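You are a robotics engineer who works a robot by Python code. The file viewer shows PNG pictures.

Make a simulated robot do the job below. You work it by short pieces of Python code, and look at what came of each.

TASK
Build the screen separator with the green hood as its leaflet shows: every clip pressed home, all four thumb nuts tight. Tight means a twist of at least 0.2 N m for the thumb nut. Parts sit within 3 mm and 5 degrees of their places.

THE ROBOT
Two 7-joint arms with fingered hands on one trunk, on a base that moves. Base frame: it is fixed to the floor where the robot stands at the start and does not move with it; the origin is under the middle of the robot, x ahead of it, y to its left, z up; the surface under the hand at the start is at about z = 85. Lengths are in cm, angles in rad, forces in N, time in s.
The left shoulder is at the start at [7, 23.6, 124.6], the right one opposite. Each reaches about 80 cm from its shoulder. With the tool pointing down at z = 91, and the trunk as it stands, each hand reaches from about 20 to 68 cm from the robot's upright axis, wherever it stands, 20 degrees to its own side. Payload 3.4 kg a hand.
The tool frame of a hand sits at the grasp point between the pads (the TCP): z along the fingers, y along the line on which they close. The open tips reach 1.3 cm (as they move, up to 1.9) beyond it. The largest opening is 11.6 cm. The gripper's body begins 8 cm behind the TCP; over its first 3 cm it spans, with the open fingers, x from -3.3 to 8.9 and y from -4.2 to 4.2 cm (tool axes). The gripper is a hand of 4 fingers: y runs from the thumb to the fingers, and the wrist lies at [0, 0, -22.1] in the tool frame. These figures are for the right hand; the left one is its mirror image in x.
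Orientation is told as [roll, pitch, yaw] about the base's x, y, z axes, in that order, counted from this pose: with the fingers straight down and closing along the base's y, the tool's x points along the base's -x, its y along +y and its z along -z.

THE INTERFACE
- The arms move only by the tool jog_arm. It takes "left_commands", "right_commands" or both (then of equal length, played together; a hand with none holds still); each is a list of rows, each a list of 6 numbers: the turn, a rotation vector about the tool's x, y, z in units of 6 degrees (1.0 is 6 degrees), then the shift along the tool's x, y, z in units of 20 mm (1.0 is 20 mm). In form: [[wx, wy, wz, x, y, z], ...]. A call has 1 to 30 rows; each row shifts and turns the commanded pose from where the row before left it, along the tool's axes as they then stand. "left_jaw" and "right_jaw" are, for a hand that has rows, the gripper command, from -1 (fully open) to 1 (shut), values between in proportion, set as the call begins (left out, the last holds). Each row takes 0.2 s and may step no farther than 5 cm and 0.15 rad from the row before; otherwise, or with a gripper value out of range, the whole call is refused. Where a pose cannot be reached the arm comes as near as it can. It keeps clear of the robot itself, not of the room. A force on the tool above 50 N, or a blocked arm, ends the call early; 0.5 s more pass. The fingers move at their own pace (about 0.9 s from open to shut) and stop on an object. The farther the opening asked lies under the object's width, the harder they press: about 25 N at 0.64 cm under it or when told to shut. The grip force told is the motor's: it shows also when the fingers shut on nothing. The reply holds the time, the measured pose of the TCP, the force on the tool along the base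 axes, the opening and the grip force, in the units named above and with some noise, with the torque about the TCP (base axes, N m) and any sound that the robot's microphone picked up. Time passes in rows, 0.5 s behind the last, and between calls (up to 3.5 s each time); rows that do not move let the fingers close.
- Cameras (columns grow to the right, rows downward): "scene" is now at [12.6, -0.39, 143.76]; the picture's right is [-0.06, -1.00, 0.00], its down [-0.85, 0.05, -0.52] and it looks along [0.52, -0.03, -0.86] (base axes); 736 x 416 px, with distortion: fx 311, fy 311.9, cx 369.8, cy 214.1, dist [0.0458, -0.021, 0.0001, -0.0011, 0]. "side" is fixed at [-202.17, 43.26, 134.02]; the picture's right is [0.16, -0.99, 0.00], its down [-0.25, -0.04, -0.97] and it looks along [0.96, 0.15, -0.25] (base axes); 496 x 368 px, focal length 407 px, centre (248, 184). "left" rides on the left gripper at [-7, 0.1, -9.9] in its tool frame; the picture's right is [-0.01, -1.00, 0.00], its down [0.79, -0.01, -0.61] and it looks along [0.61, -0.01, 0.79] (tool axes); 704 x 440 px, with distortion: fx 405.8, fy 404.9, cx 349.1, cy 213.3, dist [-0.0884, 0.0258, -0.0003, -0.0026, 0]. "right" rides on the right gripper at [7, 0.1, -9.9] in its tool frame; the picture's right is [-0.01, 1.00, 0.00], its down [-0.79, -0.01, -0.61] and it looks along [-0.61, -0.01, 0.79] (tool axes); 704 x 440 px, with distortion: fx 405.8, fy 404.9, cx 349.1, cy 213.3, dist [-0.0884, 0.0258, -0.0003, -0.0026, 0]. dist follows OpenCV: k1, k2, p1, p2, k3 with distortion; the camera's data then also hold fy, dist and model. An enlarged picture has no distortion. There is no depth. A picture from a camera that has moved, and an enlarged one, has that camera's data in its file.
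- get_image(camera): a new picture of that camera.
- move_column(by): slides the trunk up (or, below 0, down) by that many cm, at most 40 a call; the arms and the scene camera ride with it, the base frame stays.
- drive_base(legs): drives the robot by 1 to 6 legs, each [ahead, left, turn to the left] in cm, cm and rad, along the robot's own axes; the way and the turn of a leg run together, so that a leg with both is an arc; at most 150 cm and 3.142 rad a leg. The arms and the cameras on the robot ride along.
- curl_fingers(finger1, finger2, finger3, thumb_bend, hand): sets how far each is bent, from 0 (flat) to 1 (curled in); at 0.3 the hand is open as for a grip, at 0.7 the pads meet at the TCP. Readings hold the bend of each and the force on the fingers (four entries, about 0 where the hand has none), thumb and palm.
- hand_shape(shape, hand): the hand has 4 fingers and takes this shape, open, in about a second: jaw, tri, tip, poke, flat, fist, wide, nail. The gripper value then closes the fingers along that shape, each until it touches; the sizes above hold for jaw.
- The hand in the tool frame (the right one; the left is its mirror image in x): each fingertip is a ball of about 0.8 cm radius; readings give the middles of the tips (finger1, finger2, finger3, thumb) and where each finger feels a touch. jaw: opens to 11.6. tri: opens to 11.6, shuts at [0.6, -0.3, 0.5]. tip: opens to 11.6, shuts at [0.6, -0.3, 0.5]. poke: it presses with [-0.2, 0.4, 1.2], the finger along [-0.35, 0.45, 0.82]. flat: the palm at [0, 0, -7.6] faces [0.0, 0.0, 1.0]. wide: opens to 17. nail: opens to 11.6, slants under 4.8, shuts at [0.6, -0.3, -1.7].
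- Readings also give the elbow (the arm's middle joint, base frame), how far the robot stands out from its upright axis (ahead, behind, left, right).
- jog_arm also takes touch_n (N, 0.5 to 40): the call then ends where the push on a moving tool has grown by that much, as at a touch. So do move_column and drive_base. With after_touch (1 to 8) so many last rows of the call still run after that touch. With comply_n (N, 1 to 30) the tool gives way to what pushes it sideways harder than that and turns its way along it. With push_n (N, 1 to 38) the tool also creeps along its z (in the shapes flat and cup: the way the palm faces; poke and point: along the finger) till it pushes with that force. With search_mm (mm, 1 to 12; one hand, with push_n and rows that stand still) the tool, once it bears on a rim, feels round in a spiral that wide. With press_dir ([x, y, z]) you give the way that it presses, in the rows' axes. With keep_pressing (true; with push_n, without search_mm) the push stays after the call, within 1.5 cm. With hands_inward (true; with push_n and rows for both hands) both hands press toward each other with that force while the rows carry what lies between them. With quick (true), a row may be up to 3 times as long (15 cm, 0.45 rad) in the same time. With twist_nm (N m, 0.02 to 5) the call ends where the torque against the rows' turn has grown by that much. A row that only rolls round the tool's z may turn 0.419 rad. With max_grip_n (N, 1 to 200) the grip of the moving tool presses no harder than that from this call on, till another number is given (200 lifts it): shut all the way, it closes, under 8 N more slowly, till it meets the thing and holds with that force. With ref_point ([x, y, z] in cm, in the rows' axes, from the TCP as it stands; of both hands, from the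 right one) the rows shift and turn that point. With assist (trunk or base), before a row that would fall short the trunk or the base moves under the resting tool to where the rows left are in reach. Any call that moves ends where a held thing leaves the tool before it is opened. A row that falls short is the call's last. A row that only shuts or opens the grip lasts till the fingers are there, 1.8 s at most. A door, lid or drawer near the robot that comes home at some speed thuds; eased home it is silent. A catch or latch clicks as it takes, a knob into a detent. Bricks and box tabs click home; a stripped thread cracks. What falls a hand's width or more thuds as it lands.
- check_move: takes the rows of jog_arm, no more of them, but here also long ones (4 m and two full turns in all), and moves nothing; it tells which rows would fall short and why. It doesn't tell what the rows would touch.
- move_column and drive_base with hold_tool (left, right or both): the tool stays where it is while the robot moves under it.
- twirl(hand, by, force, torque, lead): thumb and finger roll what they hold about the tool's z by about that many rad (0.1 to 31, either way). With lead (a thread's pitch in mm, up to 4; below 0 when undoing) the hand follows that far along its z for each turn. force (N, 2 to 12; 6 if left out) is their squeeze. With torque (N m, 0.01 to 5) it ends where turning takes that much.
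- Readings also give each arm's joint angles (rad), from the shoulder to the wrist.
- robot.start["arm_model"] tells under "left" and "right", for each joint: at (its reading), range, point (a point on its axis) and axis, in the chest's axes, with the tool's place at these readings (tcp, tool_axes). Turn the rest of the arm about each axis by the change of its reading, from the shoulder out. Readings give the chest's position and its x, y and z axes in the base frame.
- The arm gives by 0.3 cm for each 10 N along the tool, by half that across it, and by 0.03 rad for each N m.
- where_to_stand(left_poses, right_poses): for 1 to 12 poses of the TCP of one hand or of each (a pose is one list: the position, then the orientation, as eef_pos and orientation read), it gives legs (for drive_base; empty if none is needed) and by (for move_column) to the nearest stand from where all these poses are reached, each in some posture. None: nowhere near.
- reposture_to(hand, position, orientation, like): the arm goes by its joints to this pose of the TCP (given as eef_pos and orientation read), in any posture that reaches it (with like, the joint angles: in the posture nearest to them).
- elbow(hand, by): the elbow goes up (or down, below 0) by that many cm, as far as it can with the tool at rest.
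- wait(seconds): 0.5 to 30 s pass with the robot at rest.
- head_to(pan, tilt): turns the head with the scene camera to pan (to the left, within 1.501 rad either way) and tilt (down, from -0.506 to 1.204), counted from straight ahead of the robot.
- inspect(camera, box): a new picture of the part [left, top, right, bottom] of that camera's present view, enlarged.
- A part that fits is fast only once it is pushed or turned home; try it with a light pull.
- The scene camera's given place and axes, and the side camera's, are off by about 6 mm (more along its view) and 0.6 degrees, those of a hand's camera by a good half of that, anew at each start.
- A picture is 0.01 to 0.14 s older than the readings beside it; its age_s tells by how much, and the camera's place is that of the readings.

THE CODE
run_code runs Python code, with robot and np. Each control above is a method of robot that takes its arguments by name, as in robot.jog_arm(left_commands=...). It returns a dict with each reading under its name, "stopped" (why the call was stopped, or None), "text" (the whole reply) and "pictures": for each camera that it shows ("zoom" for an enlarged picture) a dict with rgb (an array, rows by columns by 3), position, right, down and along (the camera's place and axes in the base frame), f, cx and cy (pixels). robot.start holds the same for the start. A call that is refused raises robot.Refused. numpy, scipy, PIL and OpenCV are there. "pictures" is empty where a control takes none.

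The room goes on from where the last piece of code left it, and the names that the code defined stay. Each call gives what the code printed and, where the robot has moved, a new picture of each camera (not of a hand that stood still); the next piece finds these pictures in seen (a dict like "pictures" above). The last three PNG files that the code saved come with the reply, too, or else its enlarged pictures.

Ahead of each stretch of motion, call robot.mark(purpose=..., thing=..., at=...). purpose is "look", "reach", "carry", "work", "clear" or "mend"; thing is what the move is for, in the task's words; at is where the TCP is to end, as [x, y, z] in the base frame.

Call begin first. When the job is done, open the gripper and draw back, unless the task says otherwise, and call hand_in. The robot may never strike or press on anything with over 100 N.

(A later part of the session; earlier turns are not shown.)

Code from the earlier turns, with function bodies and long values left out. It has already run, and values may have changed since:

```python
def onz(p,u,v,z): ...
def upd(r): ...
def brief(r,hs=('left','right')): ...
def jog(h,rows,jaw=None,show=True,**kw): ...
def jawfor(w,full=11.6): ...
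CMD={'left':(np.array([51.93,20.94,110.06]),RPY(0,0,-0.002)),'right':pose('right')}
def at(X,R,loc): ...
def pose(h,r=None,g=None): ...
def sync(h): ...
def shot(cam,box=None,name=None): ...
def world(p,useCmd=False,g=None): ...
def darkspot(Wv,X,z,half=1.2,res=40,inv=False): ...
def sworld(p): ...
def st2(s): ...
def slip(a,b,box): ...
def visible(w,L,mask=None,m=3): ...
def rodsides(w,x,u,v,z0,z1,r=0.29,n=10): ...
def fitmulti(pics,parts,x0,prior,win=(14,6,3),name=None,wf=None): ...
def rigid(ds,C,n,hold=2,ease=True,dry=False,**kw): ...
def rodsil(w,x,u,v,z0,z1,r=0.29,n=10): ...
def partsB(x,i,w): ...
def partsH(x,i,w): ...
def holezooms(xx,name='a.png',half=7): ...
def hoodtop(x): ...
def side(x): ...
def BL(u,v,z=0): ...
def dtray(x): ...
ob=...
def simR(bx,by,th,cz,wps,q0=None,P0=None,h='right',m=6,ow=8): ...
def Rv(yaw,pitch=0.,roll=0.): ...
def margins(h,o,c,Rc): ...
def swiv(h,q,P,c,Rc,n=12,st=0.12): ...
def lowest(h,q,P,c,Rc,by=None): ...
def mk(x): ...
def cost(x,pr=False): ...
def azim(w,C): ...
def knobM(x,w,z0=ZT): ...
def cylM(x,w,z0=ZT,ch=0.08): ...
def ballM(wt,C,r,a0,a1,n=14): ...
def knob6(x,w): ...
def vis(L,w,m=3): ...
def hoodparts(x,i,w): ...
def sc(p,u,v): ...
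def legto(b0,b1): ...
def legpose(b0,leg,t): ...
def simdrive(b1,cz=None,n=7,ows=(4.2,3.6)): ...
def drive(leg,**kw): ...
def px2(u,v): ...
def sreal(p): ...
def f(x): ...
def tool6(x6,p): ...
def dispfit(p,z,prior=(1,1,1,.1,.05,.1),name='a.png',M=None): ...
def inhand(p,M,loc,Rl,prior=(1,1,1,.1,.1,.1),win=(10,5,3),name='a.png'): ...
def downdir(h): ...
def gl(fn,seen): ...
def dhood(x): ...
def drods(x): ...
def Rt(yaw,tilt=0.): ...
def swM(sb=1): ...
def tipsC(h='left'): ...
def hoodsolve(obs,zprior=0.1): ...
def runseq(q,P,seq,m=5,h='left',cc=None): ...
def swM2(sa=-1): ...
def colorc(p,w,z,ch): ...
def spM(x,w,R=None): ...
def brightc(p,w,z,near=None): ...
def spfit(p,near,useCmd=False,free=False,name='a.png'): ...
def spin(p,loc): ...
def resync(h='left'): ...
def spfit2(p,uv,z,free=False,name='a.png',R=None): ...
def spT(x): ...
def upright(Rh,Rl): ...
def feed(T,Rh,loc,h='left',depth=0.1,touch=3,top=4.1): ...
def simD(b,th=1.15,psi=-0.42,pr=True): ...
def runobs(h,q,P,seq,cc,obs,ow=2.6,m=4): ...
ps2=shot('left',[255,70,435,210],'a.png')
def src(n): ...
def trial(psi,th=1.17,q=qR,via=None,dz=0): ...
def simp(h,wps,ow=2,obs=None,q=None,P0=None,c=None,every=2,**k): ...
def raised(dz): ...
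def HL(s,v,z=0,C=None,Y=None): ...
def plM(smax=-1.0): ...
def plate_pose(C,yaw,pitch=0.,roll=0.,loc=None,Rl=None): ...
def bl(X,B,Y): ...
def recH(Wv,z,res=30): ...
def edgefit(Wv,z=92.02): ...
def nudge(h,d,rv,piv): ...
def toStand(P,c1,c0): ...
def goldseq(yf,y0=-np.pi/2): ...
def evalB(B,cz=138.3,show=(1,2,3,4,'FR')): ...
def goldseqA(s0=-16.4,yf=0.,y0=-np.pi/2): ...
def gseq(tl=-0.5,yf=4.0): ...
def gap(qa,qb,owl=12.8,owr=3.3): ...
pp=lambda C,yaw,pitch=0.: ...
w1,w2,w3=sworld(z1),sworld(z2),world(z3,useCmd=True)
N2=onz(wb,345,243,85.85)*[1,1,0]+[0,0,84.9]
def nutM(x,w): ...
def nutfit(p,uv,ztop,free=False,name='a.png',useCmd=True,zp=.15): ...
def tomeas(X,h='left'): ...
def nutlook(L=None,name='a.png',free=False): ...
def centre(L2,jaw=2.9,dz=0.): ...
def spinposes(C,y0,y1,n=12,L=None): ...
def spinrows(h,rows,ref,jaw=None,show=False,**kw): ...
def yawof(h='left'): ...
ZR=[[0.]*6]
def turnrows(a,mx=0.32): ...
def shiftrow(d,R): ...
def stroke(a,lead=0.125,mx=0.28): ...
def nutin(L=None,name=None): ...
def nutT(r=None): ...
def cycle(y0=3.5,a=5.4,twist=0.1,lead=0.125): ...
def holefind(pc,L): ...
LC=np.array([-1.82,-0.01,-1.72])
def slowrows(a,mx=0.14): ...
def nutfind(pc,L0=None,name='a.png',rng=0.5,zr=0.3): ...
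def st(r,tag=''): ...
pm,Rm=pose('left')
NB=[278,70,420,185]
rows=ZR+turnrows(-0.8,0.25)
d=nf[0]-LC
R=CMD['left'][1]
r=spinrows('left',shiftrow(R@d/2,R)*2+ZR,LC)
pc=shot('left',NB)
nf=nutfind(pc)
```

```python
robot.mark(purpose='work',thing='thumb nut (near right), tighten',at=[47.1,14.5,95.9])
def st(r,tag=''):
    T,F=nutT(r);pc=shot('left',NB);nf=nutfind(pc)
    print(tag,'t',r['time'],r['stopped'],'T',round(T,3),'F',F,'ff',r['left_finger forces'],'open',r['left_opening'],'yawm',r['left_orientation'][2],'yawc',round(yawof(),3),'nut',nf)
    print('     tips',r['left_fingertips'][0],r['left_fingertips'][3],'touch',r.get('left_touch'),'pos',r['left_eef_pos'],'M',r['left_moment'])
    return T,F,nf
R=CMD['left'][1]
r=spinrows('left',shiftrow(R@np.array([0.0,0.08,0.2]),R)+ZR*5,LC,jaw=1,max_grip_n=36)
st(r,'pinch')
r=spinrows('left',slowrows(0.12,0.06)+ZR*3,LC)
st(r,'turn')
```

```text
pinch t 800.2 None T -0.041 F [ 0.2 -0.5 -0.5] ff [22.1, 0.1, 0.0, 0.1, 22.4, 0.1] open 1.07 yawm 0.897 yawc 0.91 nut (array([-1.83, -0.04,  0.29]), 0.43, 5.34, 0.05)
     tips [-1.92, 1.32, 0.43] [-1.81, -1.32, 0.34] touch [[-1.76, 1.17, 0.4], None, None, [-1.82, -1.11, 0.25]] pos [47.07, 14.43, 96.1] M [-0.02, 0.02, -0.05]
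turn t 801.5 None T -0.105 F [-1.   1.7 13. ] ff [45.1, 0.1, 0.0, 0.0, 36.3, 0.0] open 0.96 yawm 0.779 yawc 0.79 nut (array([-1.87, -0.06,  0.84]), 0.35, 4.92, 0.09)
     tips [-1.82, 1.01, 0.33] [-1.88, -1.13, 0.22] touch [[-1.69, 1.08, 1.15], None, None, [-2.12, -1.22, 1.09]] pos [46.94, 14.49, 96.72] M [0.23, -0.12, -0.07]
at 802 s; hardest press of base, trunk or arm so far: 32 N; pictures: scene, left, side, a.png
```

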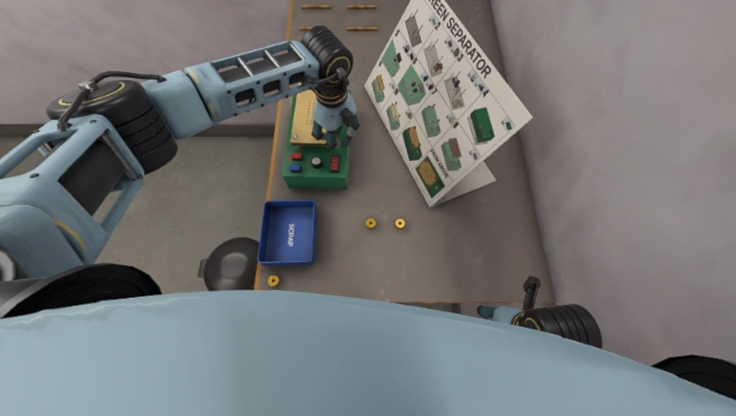

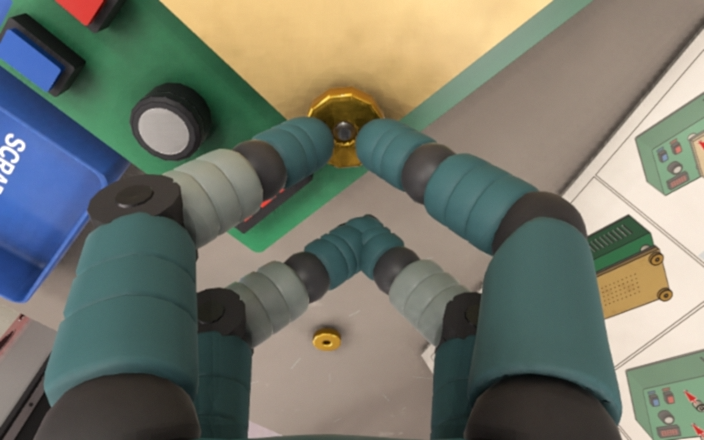

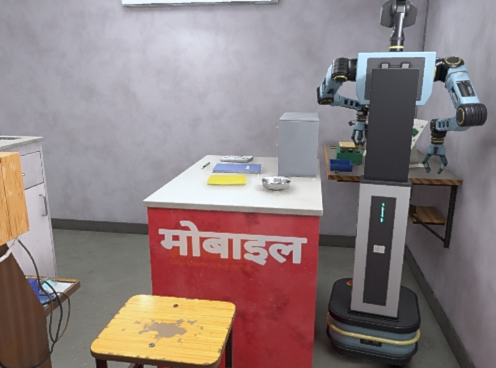

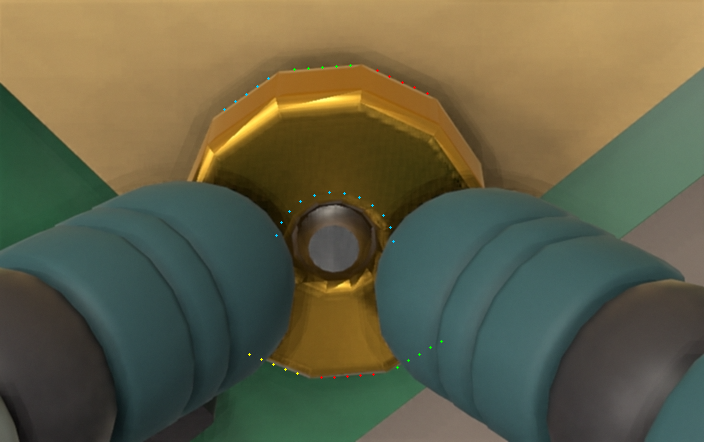

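```python
robot.mark(purpose='mend',thing='thumb nut (near right), pads rode up',at=[47.0,14.5,96.1])
r=spinrows('left',ZR*3,LC,jaw=jawfor(3.3))
st(r,'open');print(CMD['left'][0],pose('left')[0])
```

```text
open t 804.3 None T 0.01 F [0.  0.  0.6] ff [0.0, 0.0, 0.1, 0.1, 0.0, 0.1] open 3.32 yawm 0.777 yawc 0.79 nut (array([-1.86, -0.01,  0.83]), 0.32, 5.67, 0.1)
     tips [-1.98, 2.58, 0.47] [-1.91, -2.47, 0.48] touch None pos [46.95, 14.46, 96.67] M [0.01, -0.02, 0.01]
[46.54 14.39 96.02] [46.61 14.37 96.67]
at 804 s; hardest press of base, trunk or arm so far: 32 N; pictures: scene, left, side, a.png
```

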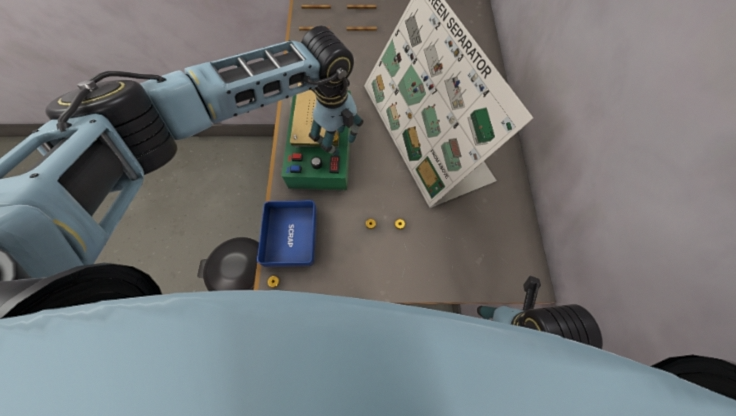

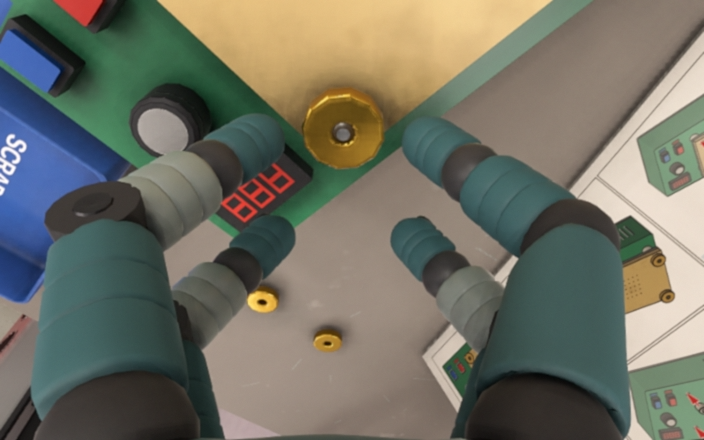

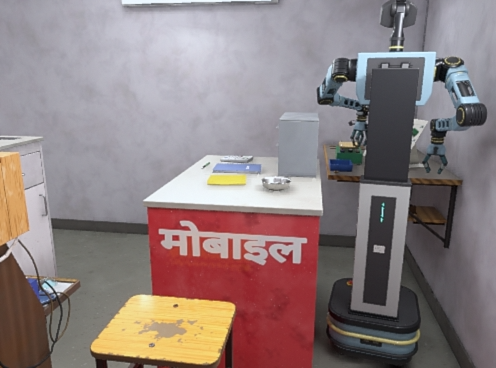

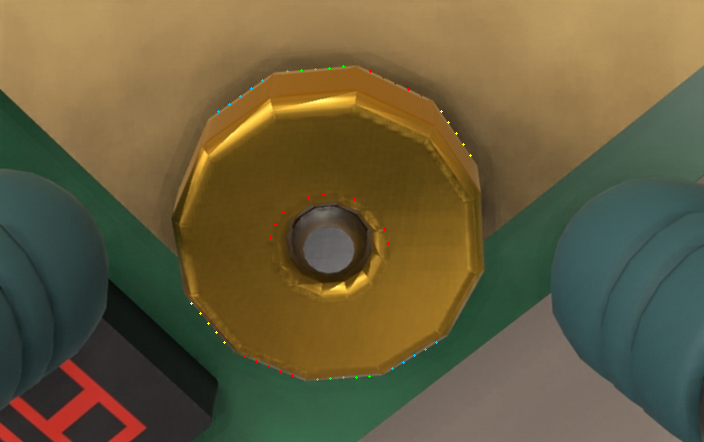

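```python
robot.mark(purpose='work',thing='thumb nut (near right), tighten',at=[46.5,15.3,95.9])
R=CMD['left'][1]
rows=slowrows(0.42,0.14);rows[0]=rows[0][:5]+[-0.1]
r=spinrows('left',rows,LC)
T,F,nf=st(r,'turned');d=nf[0]-LC;print(d,CMD['left'][0],pose('left')[0])
```

```text
turned t 805.7 None T 0.011 F [-0.2 -0.7  0. ] ff [0.0, 0.0, 0.0, 0.0, 0.1, 0.0] open 3.32 yawm 0.363 yawc 0.37 nut (array([-1.88,  0.08,  0.44]), 0.11, 6.02, 0.1)
     tips [-1.98, 2.58, 0.47] [-1.91, -2.47, 0.48] touch None pos [46.46, 15.06, 96.34] M [0.01, 0.01, 0.0]
[-0.03  0.08  0.11] [46.12 15.03 96.22] [46.11 14.96 96.34]
at 806 s; hardest press of base, trunk or arm so far: 32 N; pictures: scene, left, side, a.png
```

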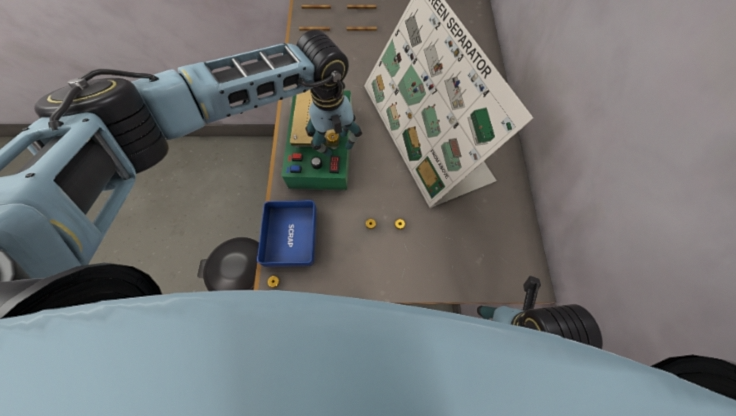

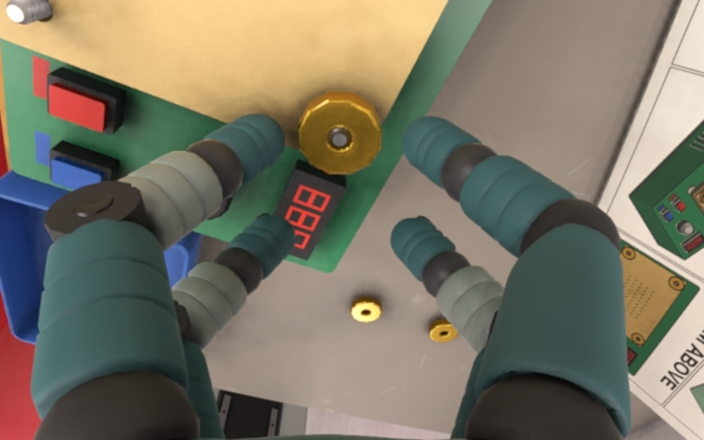

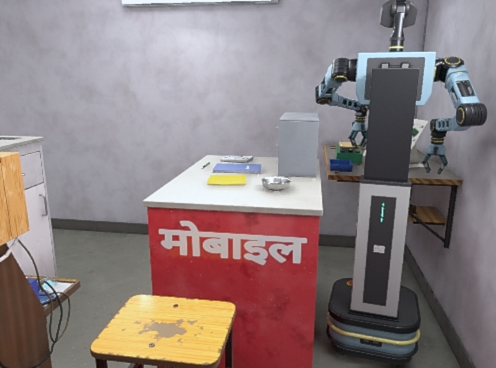

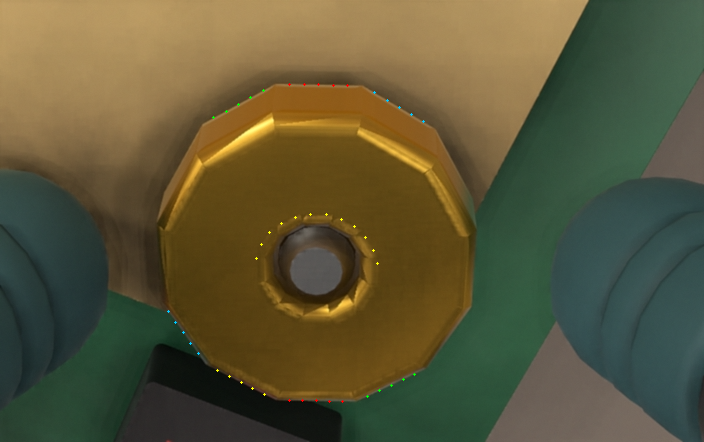

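```python
R=CMD['left'][1]
r=spinrows('left',shiftrow(R@np.array([0,0.05,0.08]),R)+[[0,0,0,0,0,0.04]]*6+ZR,LC,jaw=jawfor(2.8),touch_n=1.8)
T,F,nf=st(r,'down');print(CMD['left'][0],pose('left')[0])
```

```text
down t 807.0 stopped in row 3 (left hand): the force on the tool changed by as much as was asked; the commanded pose now lies on the row's line, as far along as the tool got T -0.019 F [ 0.3 -0.5  1.2] ff [0.0, 0.0, 0.0, 0.0, 0.0, 0.1] open 2.86 yawm 0.362 yawc 0.37 nut (array([-1.97, -0.02,  0.39]), 0.15, 5.95, 0.1)
     tips [-1.86, 2.24, 0.5] [-1.89, -2.19, 0.46] touch None pos [46.39, 15.18, 96.23] M [-0.02, 0.0, -0.03]
[46.15 15.09 96.23] [46.04 15.08 96.23]
at 807 s; hardest press of base, trunk or arm so far: 32 N; pictures: scene, left, side, a.png
```

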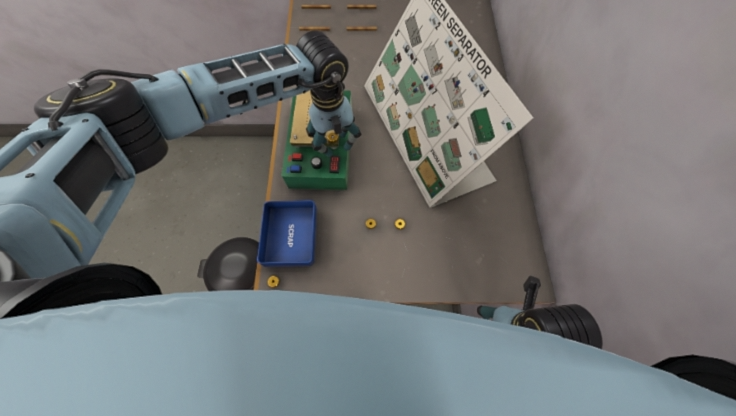

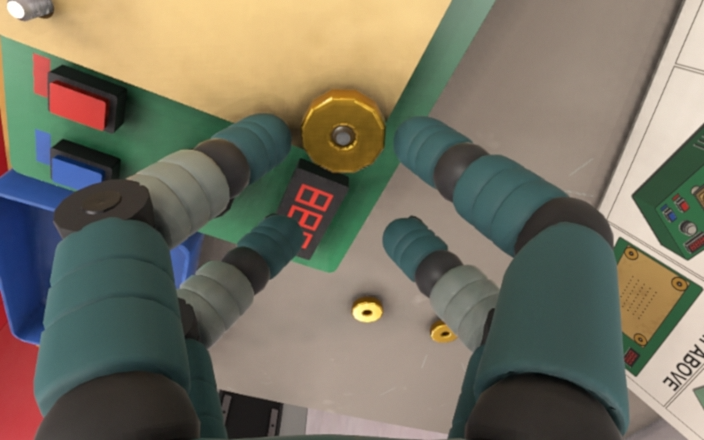

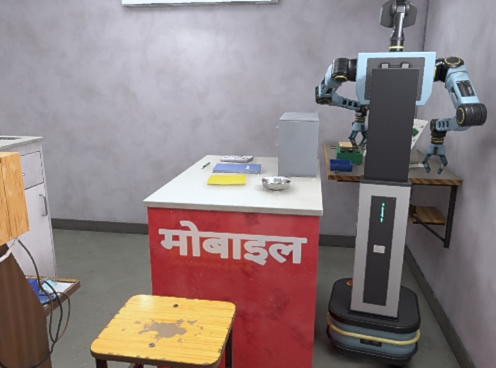

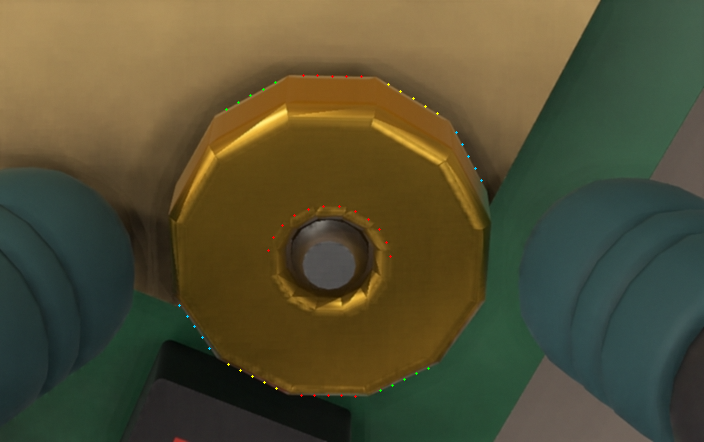

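```python
R=CMD['left'][1]
r=jog('left',shiftrow(R@np.array([-0.06,0,0]),R)+ZR*5,None,False,push_n=2.5);sync('left')
T,F,nf=st(r,'down');print(CMD['left'][0],pose('left')[0],r['left_mean force']);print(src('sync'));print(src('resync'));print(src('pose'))
```

```text
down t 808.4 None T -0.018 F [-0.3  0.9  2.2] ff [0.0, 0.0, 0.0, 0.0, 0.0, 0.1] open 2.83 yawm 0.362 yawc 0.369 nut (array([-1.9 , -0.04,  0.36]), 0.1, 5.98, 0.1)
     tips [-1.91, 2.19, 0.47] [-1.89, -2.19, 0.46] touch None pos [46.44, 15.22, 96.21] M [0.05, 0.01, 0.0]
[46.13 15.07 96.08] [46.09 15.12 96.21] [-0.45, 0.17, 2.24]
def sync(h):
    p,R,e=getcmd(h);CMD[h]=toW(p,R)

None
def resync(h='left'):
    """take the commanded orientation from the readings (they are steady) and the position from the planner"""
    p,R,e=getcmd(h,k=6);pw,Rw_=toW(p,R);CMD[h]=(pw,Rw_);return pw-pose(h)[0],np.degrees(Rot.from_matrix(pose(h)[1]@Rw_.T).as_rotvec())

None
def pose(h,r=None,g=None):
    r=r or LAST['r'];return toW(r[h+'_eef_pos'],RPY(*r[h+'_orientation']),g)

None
at 808 s; hardest press of base, trunk or arm so far: 32 N; pictures: scene, side, a.png
```

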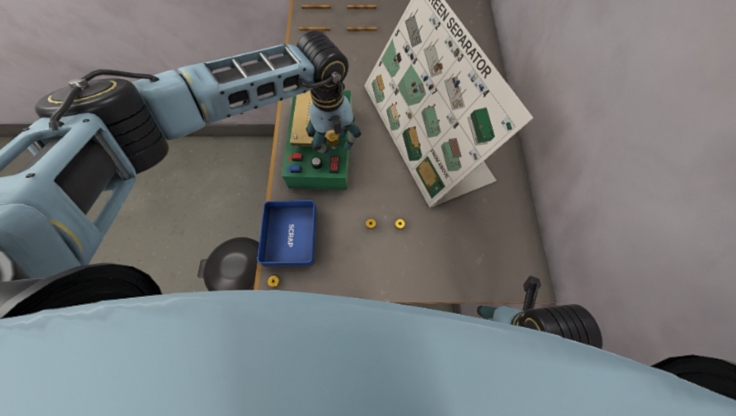

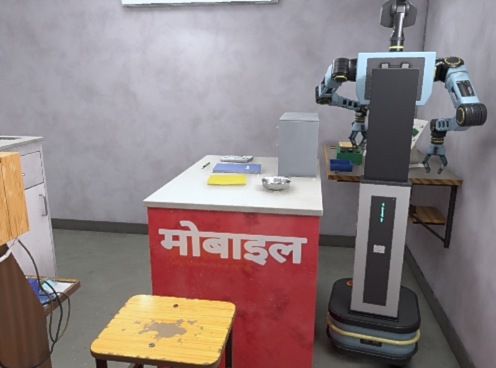

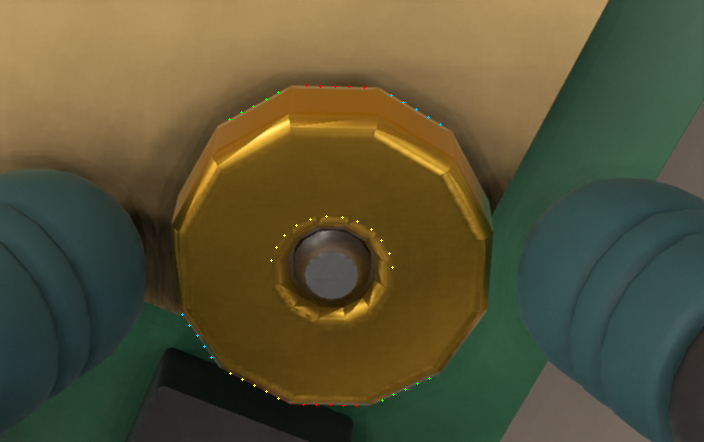

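```python
r=spinrows('left',ZR*5,LC,jaw=1,max_grip_n=16)
st(r,'pinch')
for k in range(2):
    r=spinrows('left',slowrows(0.1,0.05)+ZR*2,LC)
    T,F,nf=st(r,'turn')
    if np.abs(F).max()>7 or T>0.26: break
```

```text
pinch t 810.2 None T 0.069 F [-4.7  2.3 11.5] ff [45.1, 0.0, 0.1, 0.1, 11.1, 0.1] open 1.14 yawm 0.367 yawc 0.369 nut (array([-2.09, -0.3 ,  0.8 ]), 0.15, 4.95, 0.07)
     tips [-1.91, 0.88, 0.18] [-1.8, -1.53, 0.33] touch [[-1.98, 0.87, 0.97], None, None, [-2.03, -1.46, 1.19]] pos [46.16, 15.34, 96.54] M [0.25, -0.07, 0.14]
turn t 811.2 None T 0.236 F [-6.4  4.6 11.1] ff [41.2, 0.1, 0.1, 0.1, 11.2, 0.0] open 1.09 yawm 0.275 yawc 0.269 nut (array([-2.18, -0.27,  0.81]), 0.23, 5.02, 0.05)
     tips [-1.91, 1.03, 0.22] [-1.82, -1.44, 0.24] touch [[-1.97, 0.9, 0.95], None, None, [-2.35, -1.54, 1.27]] pos [46.09, 15.51, 96.58] M [0.22, -0.14, 0.35]
at 811 s; hardest press of base, trunk or arm so far: 32 N; pictures: scene, left, side, a.png
```

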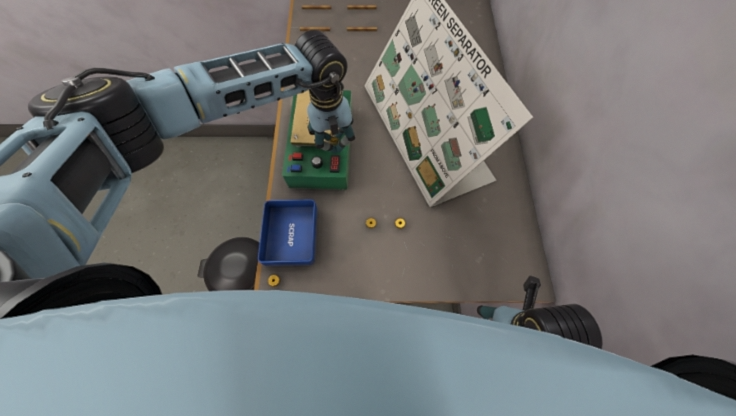

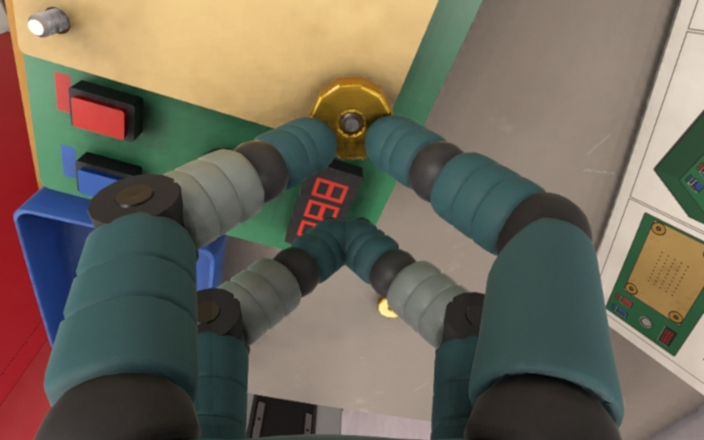

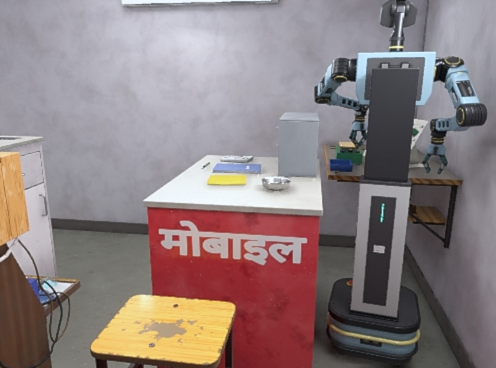

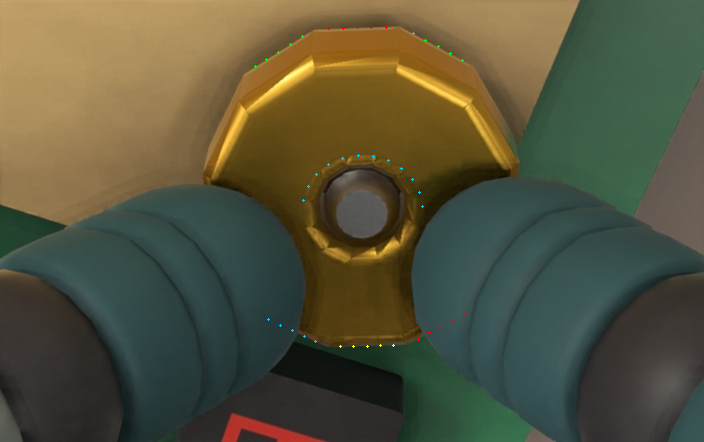

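```python
R=CMD['left'][1]
r=spinrows('left',ZR+shiftrow([0,0,0.2],R)*2+ZR,LC,jaw=jawfor(3.0))
T,F,nf=st(r,'open');print(CMD['left'][0],pose('left')[0])
```

```text
open t 814.3 None T -0.017 F [-0.4  0.3 -0.7] ff [0.1, 0.1, 0.0, 0.0, 0.0, 0.1] open 2.99 yawm 0.261 yawc 0.269 nut (array([-1.87,  0.04,  0.66]), 0.14, 6.09, 0.08)
     tips [-1.92, 2.26, 0.45] [-1.96, -2.34, 0.45] touch None pos [46.44, 15.31, 96.44] M [-0.01, 0.02, -0.01]
[46.08 15.25 96.48] [46.09 15.21 96.44]
at 814 s; hardest press of base, trunk or arm so far: 32 N; pictures: scene, left, side, a.png
```

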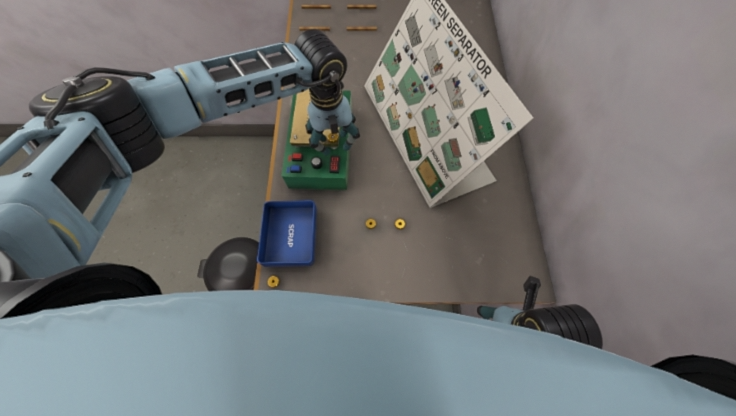

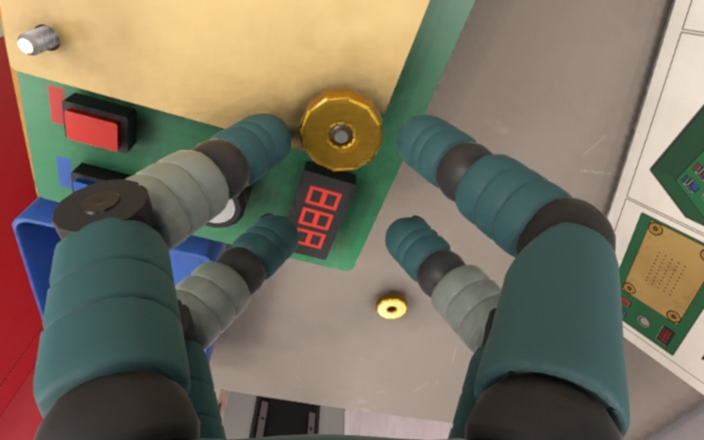

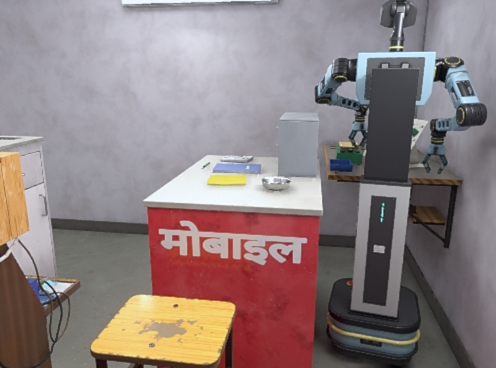

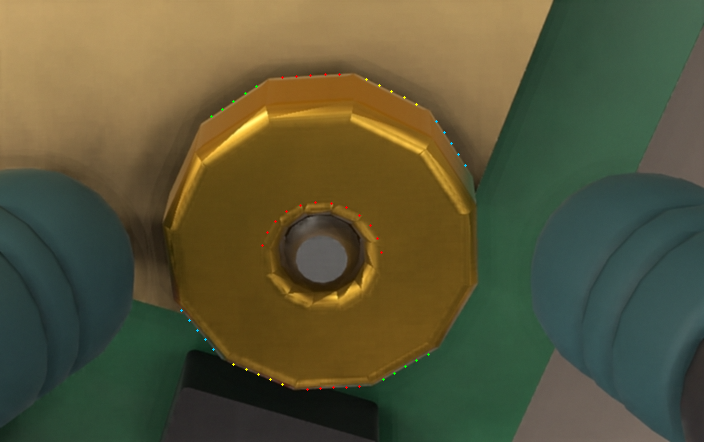

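```python
LC[:]=[-1.87,0.0,0.7]
r=spinrows('left',ZR*5,LC,jaw=1,max_grip_n=36)
T,F,nf=st(r,'pinch')
if np.hypot(F[0],F[1])<5:
  for k in range(2):
    r=spinrows('left',slowrows(0.1,0.05)+ZR*2,LC)
    T,F,nf=st(r,'turn')
    if np.hypot(F[0],F[1])>7 or T>0.3: break
```

```text
pinch t 816.4 None T -0.026 F [0.1 0.9 3.3] ff [23.9, 0.1, 0.0, 0.0, 21.2, 0.0] open 1.19 yawm 0.262 yawc 0.269 nut (array([-1.84,  0.02,  0.88]), 0.15, 5.21, 0.08)
     tips [-1.95, 1.15, 0.23] [-1.8, -1.08, 0.21] touch [[-1.84, 1.24, 1.03], None, None, [-1.91, -1.21, 1.1]] pos [46.45, 15.41, 96.68] M [0.1, -0.09, -0.01]
turn t 817.3 None T 0.218 F [-1.1 -0.1  6.3] ff [23.7, 0.0, 0.0, 0.0, 23.2, 0.1] open 1.19 yawm 0.174 yawc 0.169 nut (array([-1.91,  0.  ,  0.89]), 0.18, 5.29, 0.05)
     tips [-1.95, 1.15, 0.23] [-2.0, -1.13, 0.2] touch [[-1.87, 1.23, 1.05], None, None, [-2.08, -1.24, 1.06]] pos [46.41, 15.47, 96.75] M [0.04, -0.09, 0.22]
turn t 818.5 None T 0.215 F [ 0.3 -0.8  3.9] ff [24.5, 0.0, 0.0, 0.0, 21.5, 0.0] open 1.14 yawm 0.07 yawc 0.069 nut (array([-1.92, -0.03,  0.88]), 1.29, 5.4, 0.17)
     tips [-1.96, 1.1, 0.11] [-1.95, -1.21, 0.16] touch [[-1.74, 1.14, 1.12], None, None, [-2.25, -1.16, 1.08]] pos [46.34, 15.73, 96.82] M [0.03, -0.07, 0.2]
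at 818 s; hardest press of base, trunk or arm so far: 32 N; pictures: scene, left, side, a.png
```

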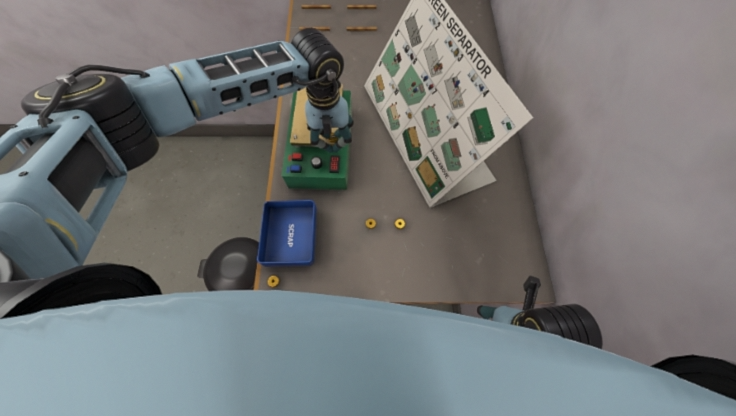

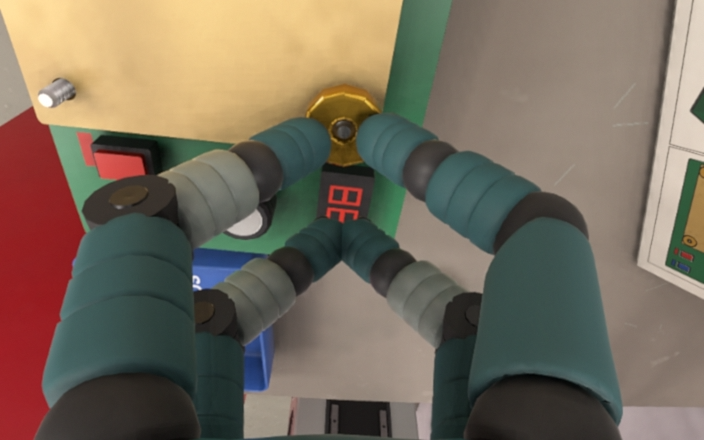

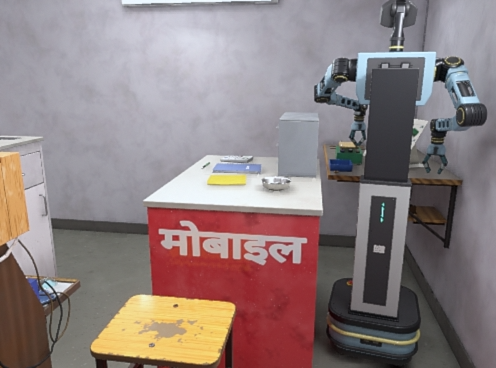

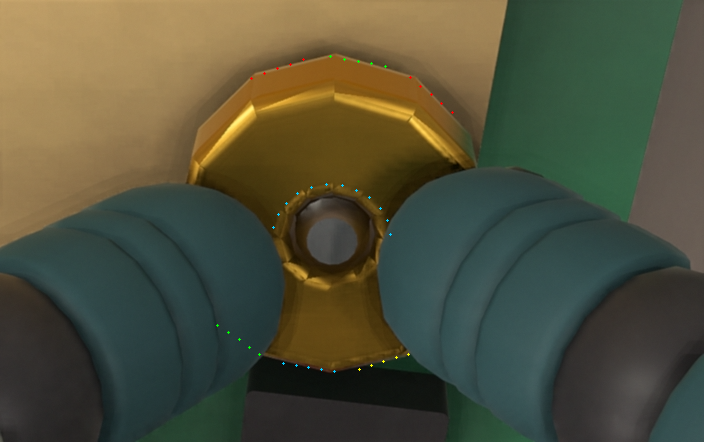

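```python
r=jog('left',ZR*3+slowrows(0.12,0.04)+ZR*2,None,False,push_n=16,ref_point=[float(v) for v in LC]);sync('left')
T,F,nf=st(r,'turn');print(r['left_mean force'],CMD['left'][0])
```

```text
turn t 820.2 None T 0.202 F [-2.2  1.6 17.3] ff [31.4, 0.1, 0.1, 0.1, 26.2, 0.0] open 1.15 yawm -0.046 yawc -0.052 nut (array([-1.95, -0.02,  0.88]), 0.32, 5.44, 0.04)
     tips [-1.96, 1.1, 0.11] [-2.05, -1.07, 0.2] touch [[-1.77, 1.12, 1.15], None, None, [-2.29, -1.17, 0.93]] pos [46.26, 15.96, 96.6] M [0.04, -0.34, 0.23]
[-1.66, 2.49, 16.5] [45.96 15.82 95.98]
at 820 s; hardest press of base, trunk or arm so far: 32 N; pictures: scene, left, side, a.png
```

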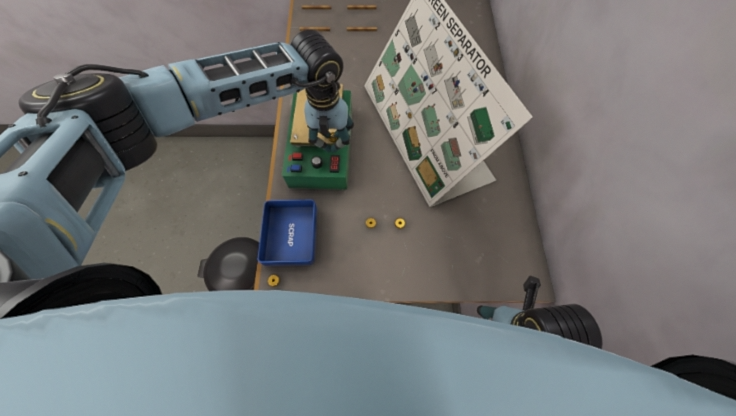

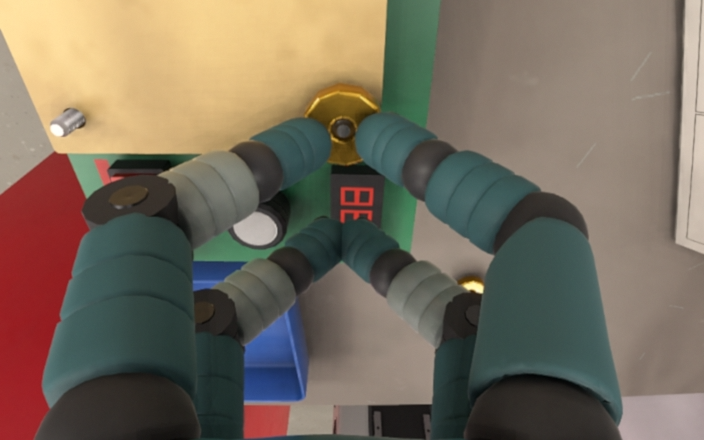

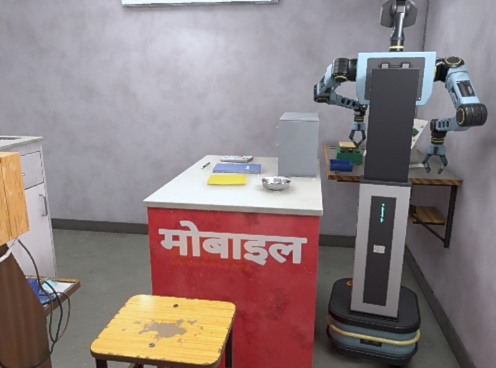

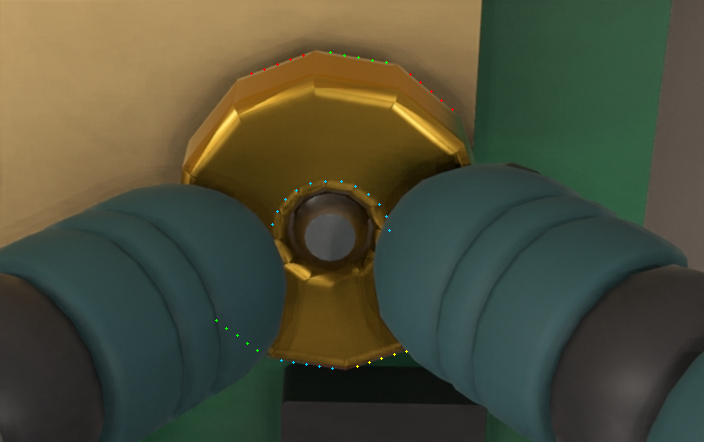

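```python
def pturn(a,push=18,pre=0,post=2,mx=0.06,**kw):
    r=jog('left',ZR*pre+slowrows(a,mx)+ZR*post,None,False,push_n=push,ref_point=[float(v) for v in LC],**kw);sync('left');return r
LC[:]=[-1.92,0.0,0.8]
for k in range(3):
    r=pturn(0.12,18,post=0)
    T,F,nf=st(r,'turn')
    if np.hypot(F[0],F[1])>6 or T>0.3: break
```

```text
turn t 821.3 None T 0.36 F [-1.4  1.3 20.1] ff [33.7, 0.0, 0.0, 0.0, 27.7, 0.0] open 1.2 yawm -0.166 yawc -0.171 nut (array([-1.95, -0.02,  0.89]), 0.48, 5.53, -0.04)
     tips [-1.96, 1.1, 0.11] [-2.05, -1.07, 0.2] touch [[-1.97, 1.1, 1.11], None, None, [-2.25, -1.06, 1.04]] pos [46.32, 16.26, 96.75] M [-0.03, -0.35, 0.38]
at 821 s; hardest press of base, trunk or arm so far: 32 N; pictures: scene, left, side, a.png
```

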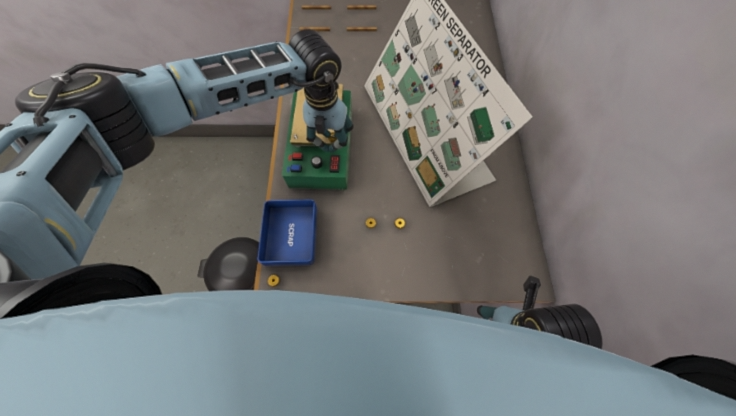

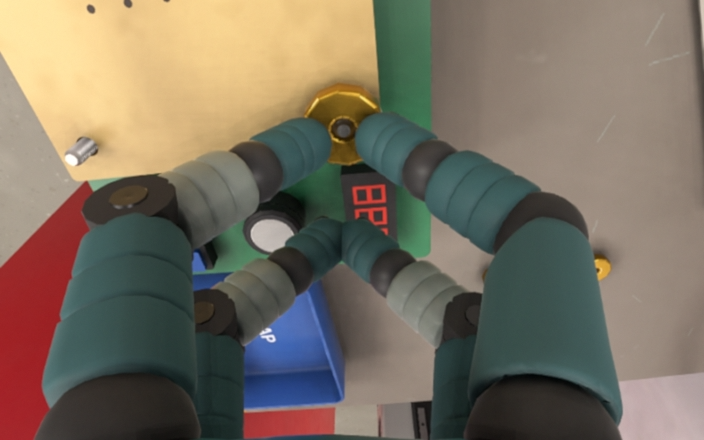

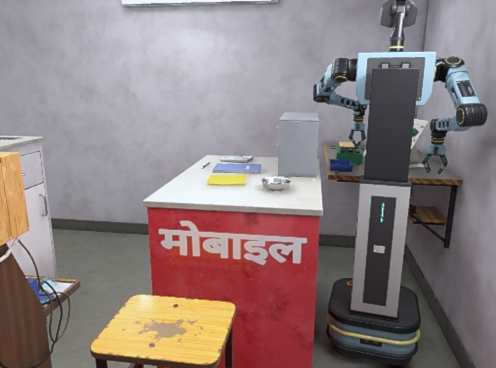

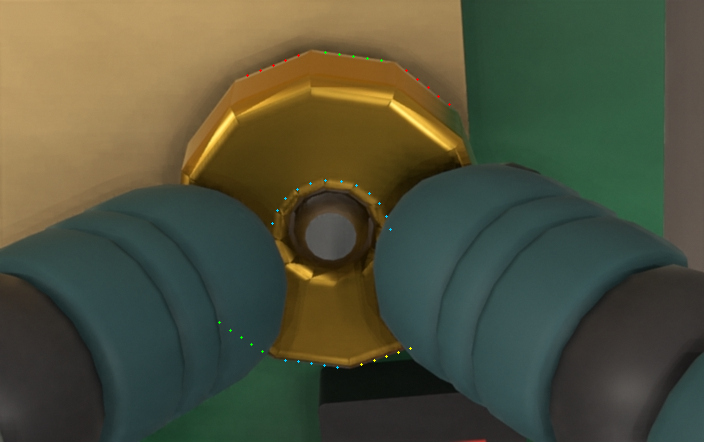

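```python
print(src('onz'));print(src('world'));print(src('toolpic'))
p=shot('left');w=world(p,useCmd=True);P_,R_=CMD['left']
for yw,(u,v),zz in [(0.261,(25,44),0.66),(0.07,(46,99),0.88),(-0.046,(57,129),0.88),(-0.166,(72,158),0.89)]:
    z=P_[2]-zz
    a=R_.T@(onz(w,u,v,z)-P_);b=R_.T@(onz(w,343,131,z)-P_);d=a-b
    print(yw,a,b,np.linalg.norm(d),'dir rel y',np.arctan2(d[0],d[1])+yw)
```

```text
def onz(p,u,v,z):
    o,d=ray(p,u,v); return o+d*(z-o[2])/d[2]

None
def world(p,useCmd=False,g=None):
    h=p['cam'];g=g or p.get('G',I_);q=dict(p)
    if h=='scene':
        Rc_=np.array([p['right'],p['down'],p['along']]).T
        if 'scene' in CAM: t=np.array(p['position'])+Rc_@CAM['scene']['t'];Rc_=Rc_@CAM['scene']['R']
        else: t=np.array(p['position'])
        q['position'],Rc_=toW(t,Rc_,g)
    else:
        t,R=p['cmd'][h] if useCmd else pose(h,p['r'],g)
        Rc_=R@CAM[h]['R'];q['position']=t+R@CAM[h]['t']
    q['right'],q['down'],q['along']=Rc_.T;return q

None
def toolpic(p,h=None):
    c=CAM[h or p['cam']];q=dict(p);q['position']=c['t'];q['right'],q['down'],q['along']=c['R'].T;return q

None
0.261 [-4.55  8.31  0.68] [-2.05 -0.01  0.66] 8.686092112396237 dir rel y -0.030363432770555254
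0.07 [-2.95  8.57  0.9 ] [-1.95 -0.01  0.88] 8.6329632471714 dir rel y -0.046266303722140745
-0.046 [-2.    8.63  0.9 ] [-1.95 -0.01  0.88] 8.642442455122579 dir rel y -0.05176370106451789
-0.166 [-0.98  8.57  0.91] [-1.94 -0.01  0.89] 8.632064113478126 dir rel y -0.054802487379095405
at 821 s; hardest press of base, trunk or arm so far: 32 N; pictures: none, as the robot has not moved
```

```python
import inspect as _i
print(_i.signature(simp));print(list(ob.keys()))
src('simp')
ps=shot('scene',[245,255,305,300],'b.png');w=sworld(ps)
N1=darkspot(w,[16.5,28.7],85.95,half=0.9);print('N1',N1)
ps2=shot('scene',[350,195,425,245],'c.png');w2=sworld(ps2)
print(darkspot(w2,[30,7.1],85.95,half=0.9),darkspot(w2,[29.95,-0.2],85.95,half=0.9))
```

```text
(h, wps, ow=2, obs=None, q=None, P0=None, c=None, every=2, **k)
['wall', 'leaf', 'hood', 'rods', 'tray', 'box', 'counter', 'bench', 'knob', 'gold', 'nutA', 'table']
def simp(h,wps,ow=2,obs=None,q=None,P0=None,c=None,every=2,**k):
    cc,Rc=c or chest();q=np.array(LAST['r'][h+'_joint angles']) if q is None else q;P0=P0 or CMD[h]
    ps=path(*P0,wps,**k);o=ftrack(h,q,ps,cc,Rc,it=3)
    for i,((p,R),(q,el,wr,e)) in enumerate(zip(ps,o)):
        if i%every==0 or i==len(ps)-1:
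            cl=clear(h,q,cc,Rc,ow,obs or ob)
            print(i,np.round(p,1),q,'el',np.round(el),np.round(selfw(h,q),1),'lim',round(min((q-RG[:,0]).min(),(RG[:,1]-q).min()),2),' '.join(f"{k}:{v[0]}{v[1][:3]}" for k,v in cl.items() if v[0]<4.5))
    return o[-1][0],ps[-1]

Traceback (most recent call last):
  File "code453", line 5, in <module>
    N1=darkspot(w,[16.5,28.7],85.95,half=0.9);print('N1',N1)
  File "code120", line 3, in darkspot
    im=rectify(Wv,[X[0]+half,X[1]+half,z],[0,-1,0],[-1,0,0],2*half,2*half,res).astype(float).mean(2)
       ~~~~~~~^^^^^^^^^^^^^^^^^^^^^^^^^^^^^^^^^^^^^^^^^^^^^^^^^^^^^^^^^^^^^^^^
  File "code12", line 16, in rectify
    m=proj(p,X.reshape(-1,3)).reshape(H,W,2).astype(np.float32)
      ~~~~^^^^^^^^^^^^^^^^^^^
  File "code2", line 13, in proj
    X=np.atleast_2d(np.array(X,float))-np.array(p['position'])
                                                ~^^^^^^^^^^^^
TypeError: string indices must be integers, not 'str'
at 821 s; hardest press of base, trunk or arm so far: 32 N; pictures: b.png
```

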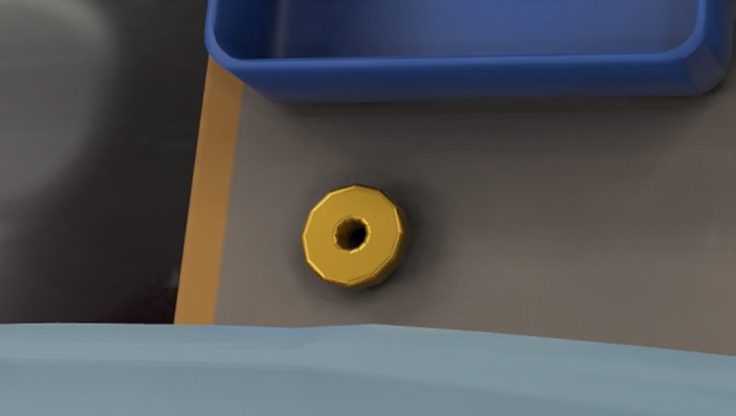

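```python
N1=onz(w,352,235,85.95);print('N1',N1)
ps2=shot('scene',[350,195,425,245],'c.png');w2=sworld(ps2)
print(N2 if 'N2' in globals() else None)
print(CMD['left'],yawof())
LP=np.array([-1.88,0,0.45])
R0_=Rt(0.0)
p0,Rc0=CMD['left']
wps=[(p0+[0,0,4.5],Rc0),at([24,27,99],R0_,LP),at(N1+[0,0,8],R0_,LP),at(N1+[0,0,2.5],R0_,LP)]
q,P=simp('left',wps,ow=3.6,every=1)
simp('left',[at(N1,R0_,LP)],ow=3.6,q=q,P0=P)
```

```text
N1 [16.38 28.82 85.95]
[16.82 19.84 84.9 ]
(array([45.97, 16.07, 95.88]), array([[-0.99,  0.17, -0.  ],
       [ 0.17,  0.99,  0.  ],
       [ 0.  ,  0.  , -1.  ]])) -0.17075750123776748
0 [46.  16.1 97.5] [ 1.1   0.54 -1.46  1.31 -1.92  1.35 -0.8 ] el [ 26.  38. 127.] [20.9 10.2 36.6] lim 0.66 hood:4.2tip rods:1.2tip knob:2.7tip
1 [45.2 16.4 99.5] [ 1.12  0.59 -1.44  1.4  -1.91  1.39 -0.76] el [ 26.  39. 128.] [21.1 10.8 37.1] lim 0.61 rods:2.8tip
2 [ 43.3  17.3 100.3] [ 1.12  0.67 -1.44  1.53 -1.92  1.41 -0.7 ] el [ 26.  41. 128.] [20.9 11.5 37.3] lim 0.6 rods:4.3tip
3 [ 40.7  18.5 100.2] [ 1.09  0.76 -1.45  1.68 -1.94  1.4  -0.62] el [ 24.  43. 128.] [20.7 12.3 37.5] lim 0.6 
4 [ 38.   19.7 100.1] [ 1.07  0.84 -1.46  1.81 -1.96  1.4  -0.55] el [ 23.  45. 129.] [20.2 13.  37.6] lim 0.61 
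5 [ 35.4  20.9 100. ] [ 1.04  0.92 -1.47  1.93 -1.98  1.39 -0.48] el [ 22.  47. 129.] [19.1 13.7 37.7] lim 0.59 
6 [32.7 22.1 99.9] [ 1.01  1.   -1.48  2.04 -2.01  1.37 -0.42] el [ 20.  49. 129.] [18.1 14.4 37.7] lim 0.47 
7 [30.1 23.3 99.8] [ 0.98  1.08 -1.5   2.15 -2.05  1.35 -0.37] el [ 19.  51. 130.] [16.2 15.  37.6] lim 0.37 
8 [27.4 24.6 99.7] [ 0.95  1.16 -1.52  2.24 -2.09  1.33 -0.31] el [ 17.  52. 130.] [14.6 15.7 37.5] lim 0.27 
9 [24.8 25.8 99.6] [ 0.91  1.24 -1.54  2.34 -2.14  1.31 -0.26] el [ 15.  53. 131.] [12.7 16.3 37.4] lim 0.18 
10 [22.2 26.8 99. ] [ 0.87  1.31 -1.57  2.41 -2.22  1.27 -0.22] el [ 14.  54. 132.] [10.4 16.7 37.2] lim 0.11 
11 [19.8 27.6 97.9] [ 0.81  1.35 -1.62  2.45 -2.31  1.23 -0.18] el [ 13.  55. 132.] [ 8.5 16.9 37. ] lim 0.06 
12 [17.4 28.1 96.3] [ 0.75  1.36 -1.68  2.47 -2.43  1.19 -0.13] el [ 12.  55. 132.] [ 7.  17.  36.8] lim 0.05 
13 [15.5 28.6 94.5] [ 0.69  1.36 -1.72  2.45 -2.54  1.15 -0.09] el [ 12.  55. 131.] [ 6.4 17.  36.6] lim 0.06 tray:4.4tip
14 [14.6 28.8 92.1] [ 0.65  1.32 -1.76  2.38 -2.61  1.1  -0.05] el [ 12.  55. 130.] [ 7.3 16.8 36.4] lim 0.13 tray:3.3tip
15 [14.5 28.8 89.9] [ 0.62  1.27 -1.77  2.31 -2.64  1.06 -0.04] el [ 12.  54. 129.] [ 8.7 16.5 36.1] lim 0.2 tray:2.8tip bench:3.0tip table:3.6tip
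16 [14.5 28.8 88.9] [ 0.61  1.24 -1.78  2.27 -2.65  1.05 -0.03] el [ 12.  54. 128.] [ 9.5 16.3 36. ] lim 0.21 tray:2.8tip bench:1.9tip table:2.6tip
0 [14.5 28.8 86.4] [ 0.58  1.19 -1.79  2.18 -2.68  1.   -0.02] el [ 13.  53. 127.] [11.5 15.9 35.6] lim 0.18 tray:2.8j2 bench:-0.6tip table:0.1tip
at 821 s; hardest press of base, trunk or arm so far: 32 N; pictures: c.png
```

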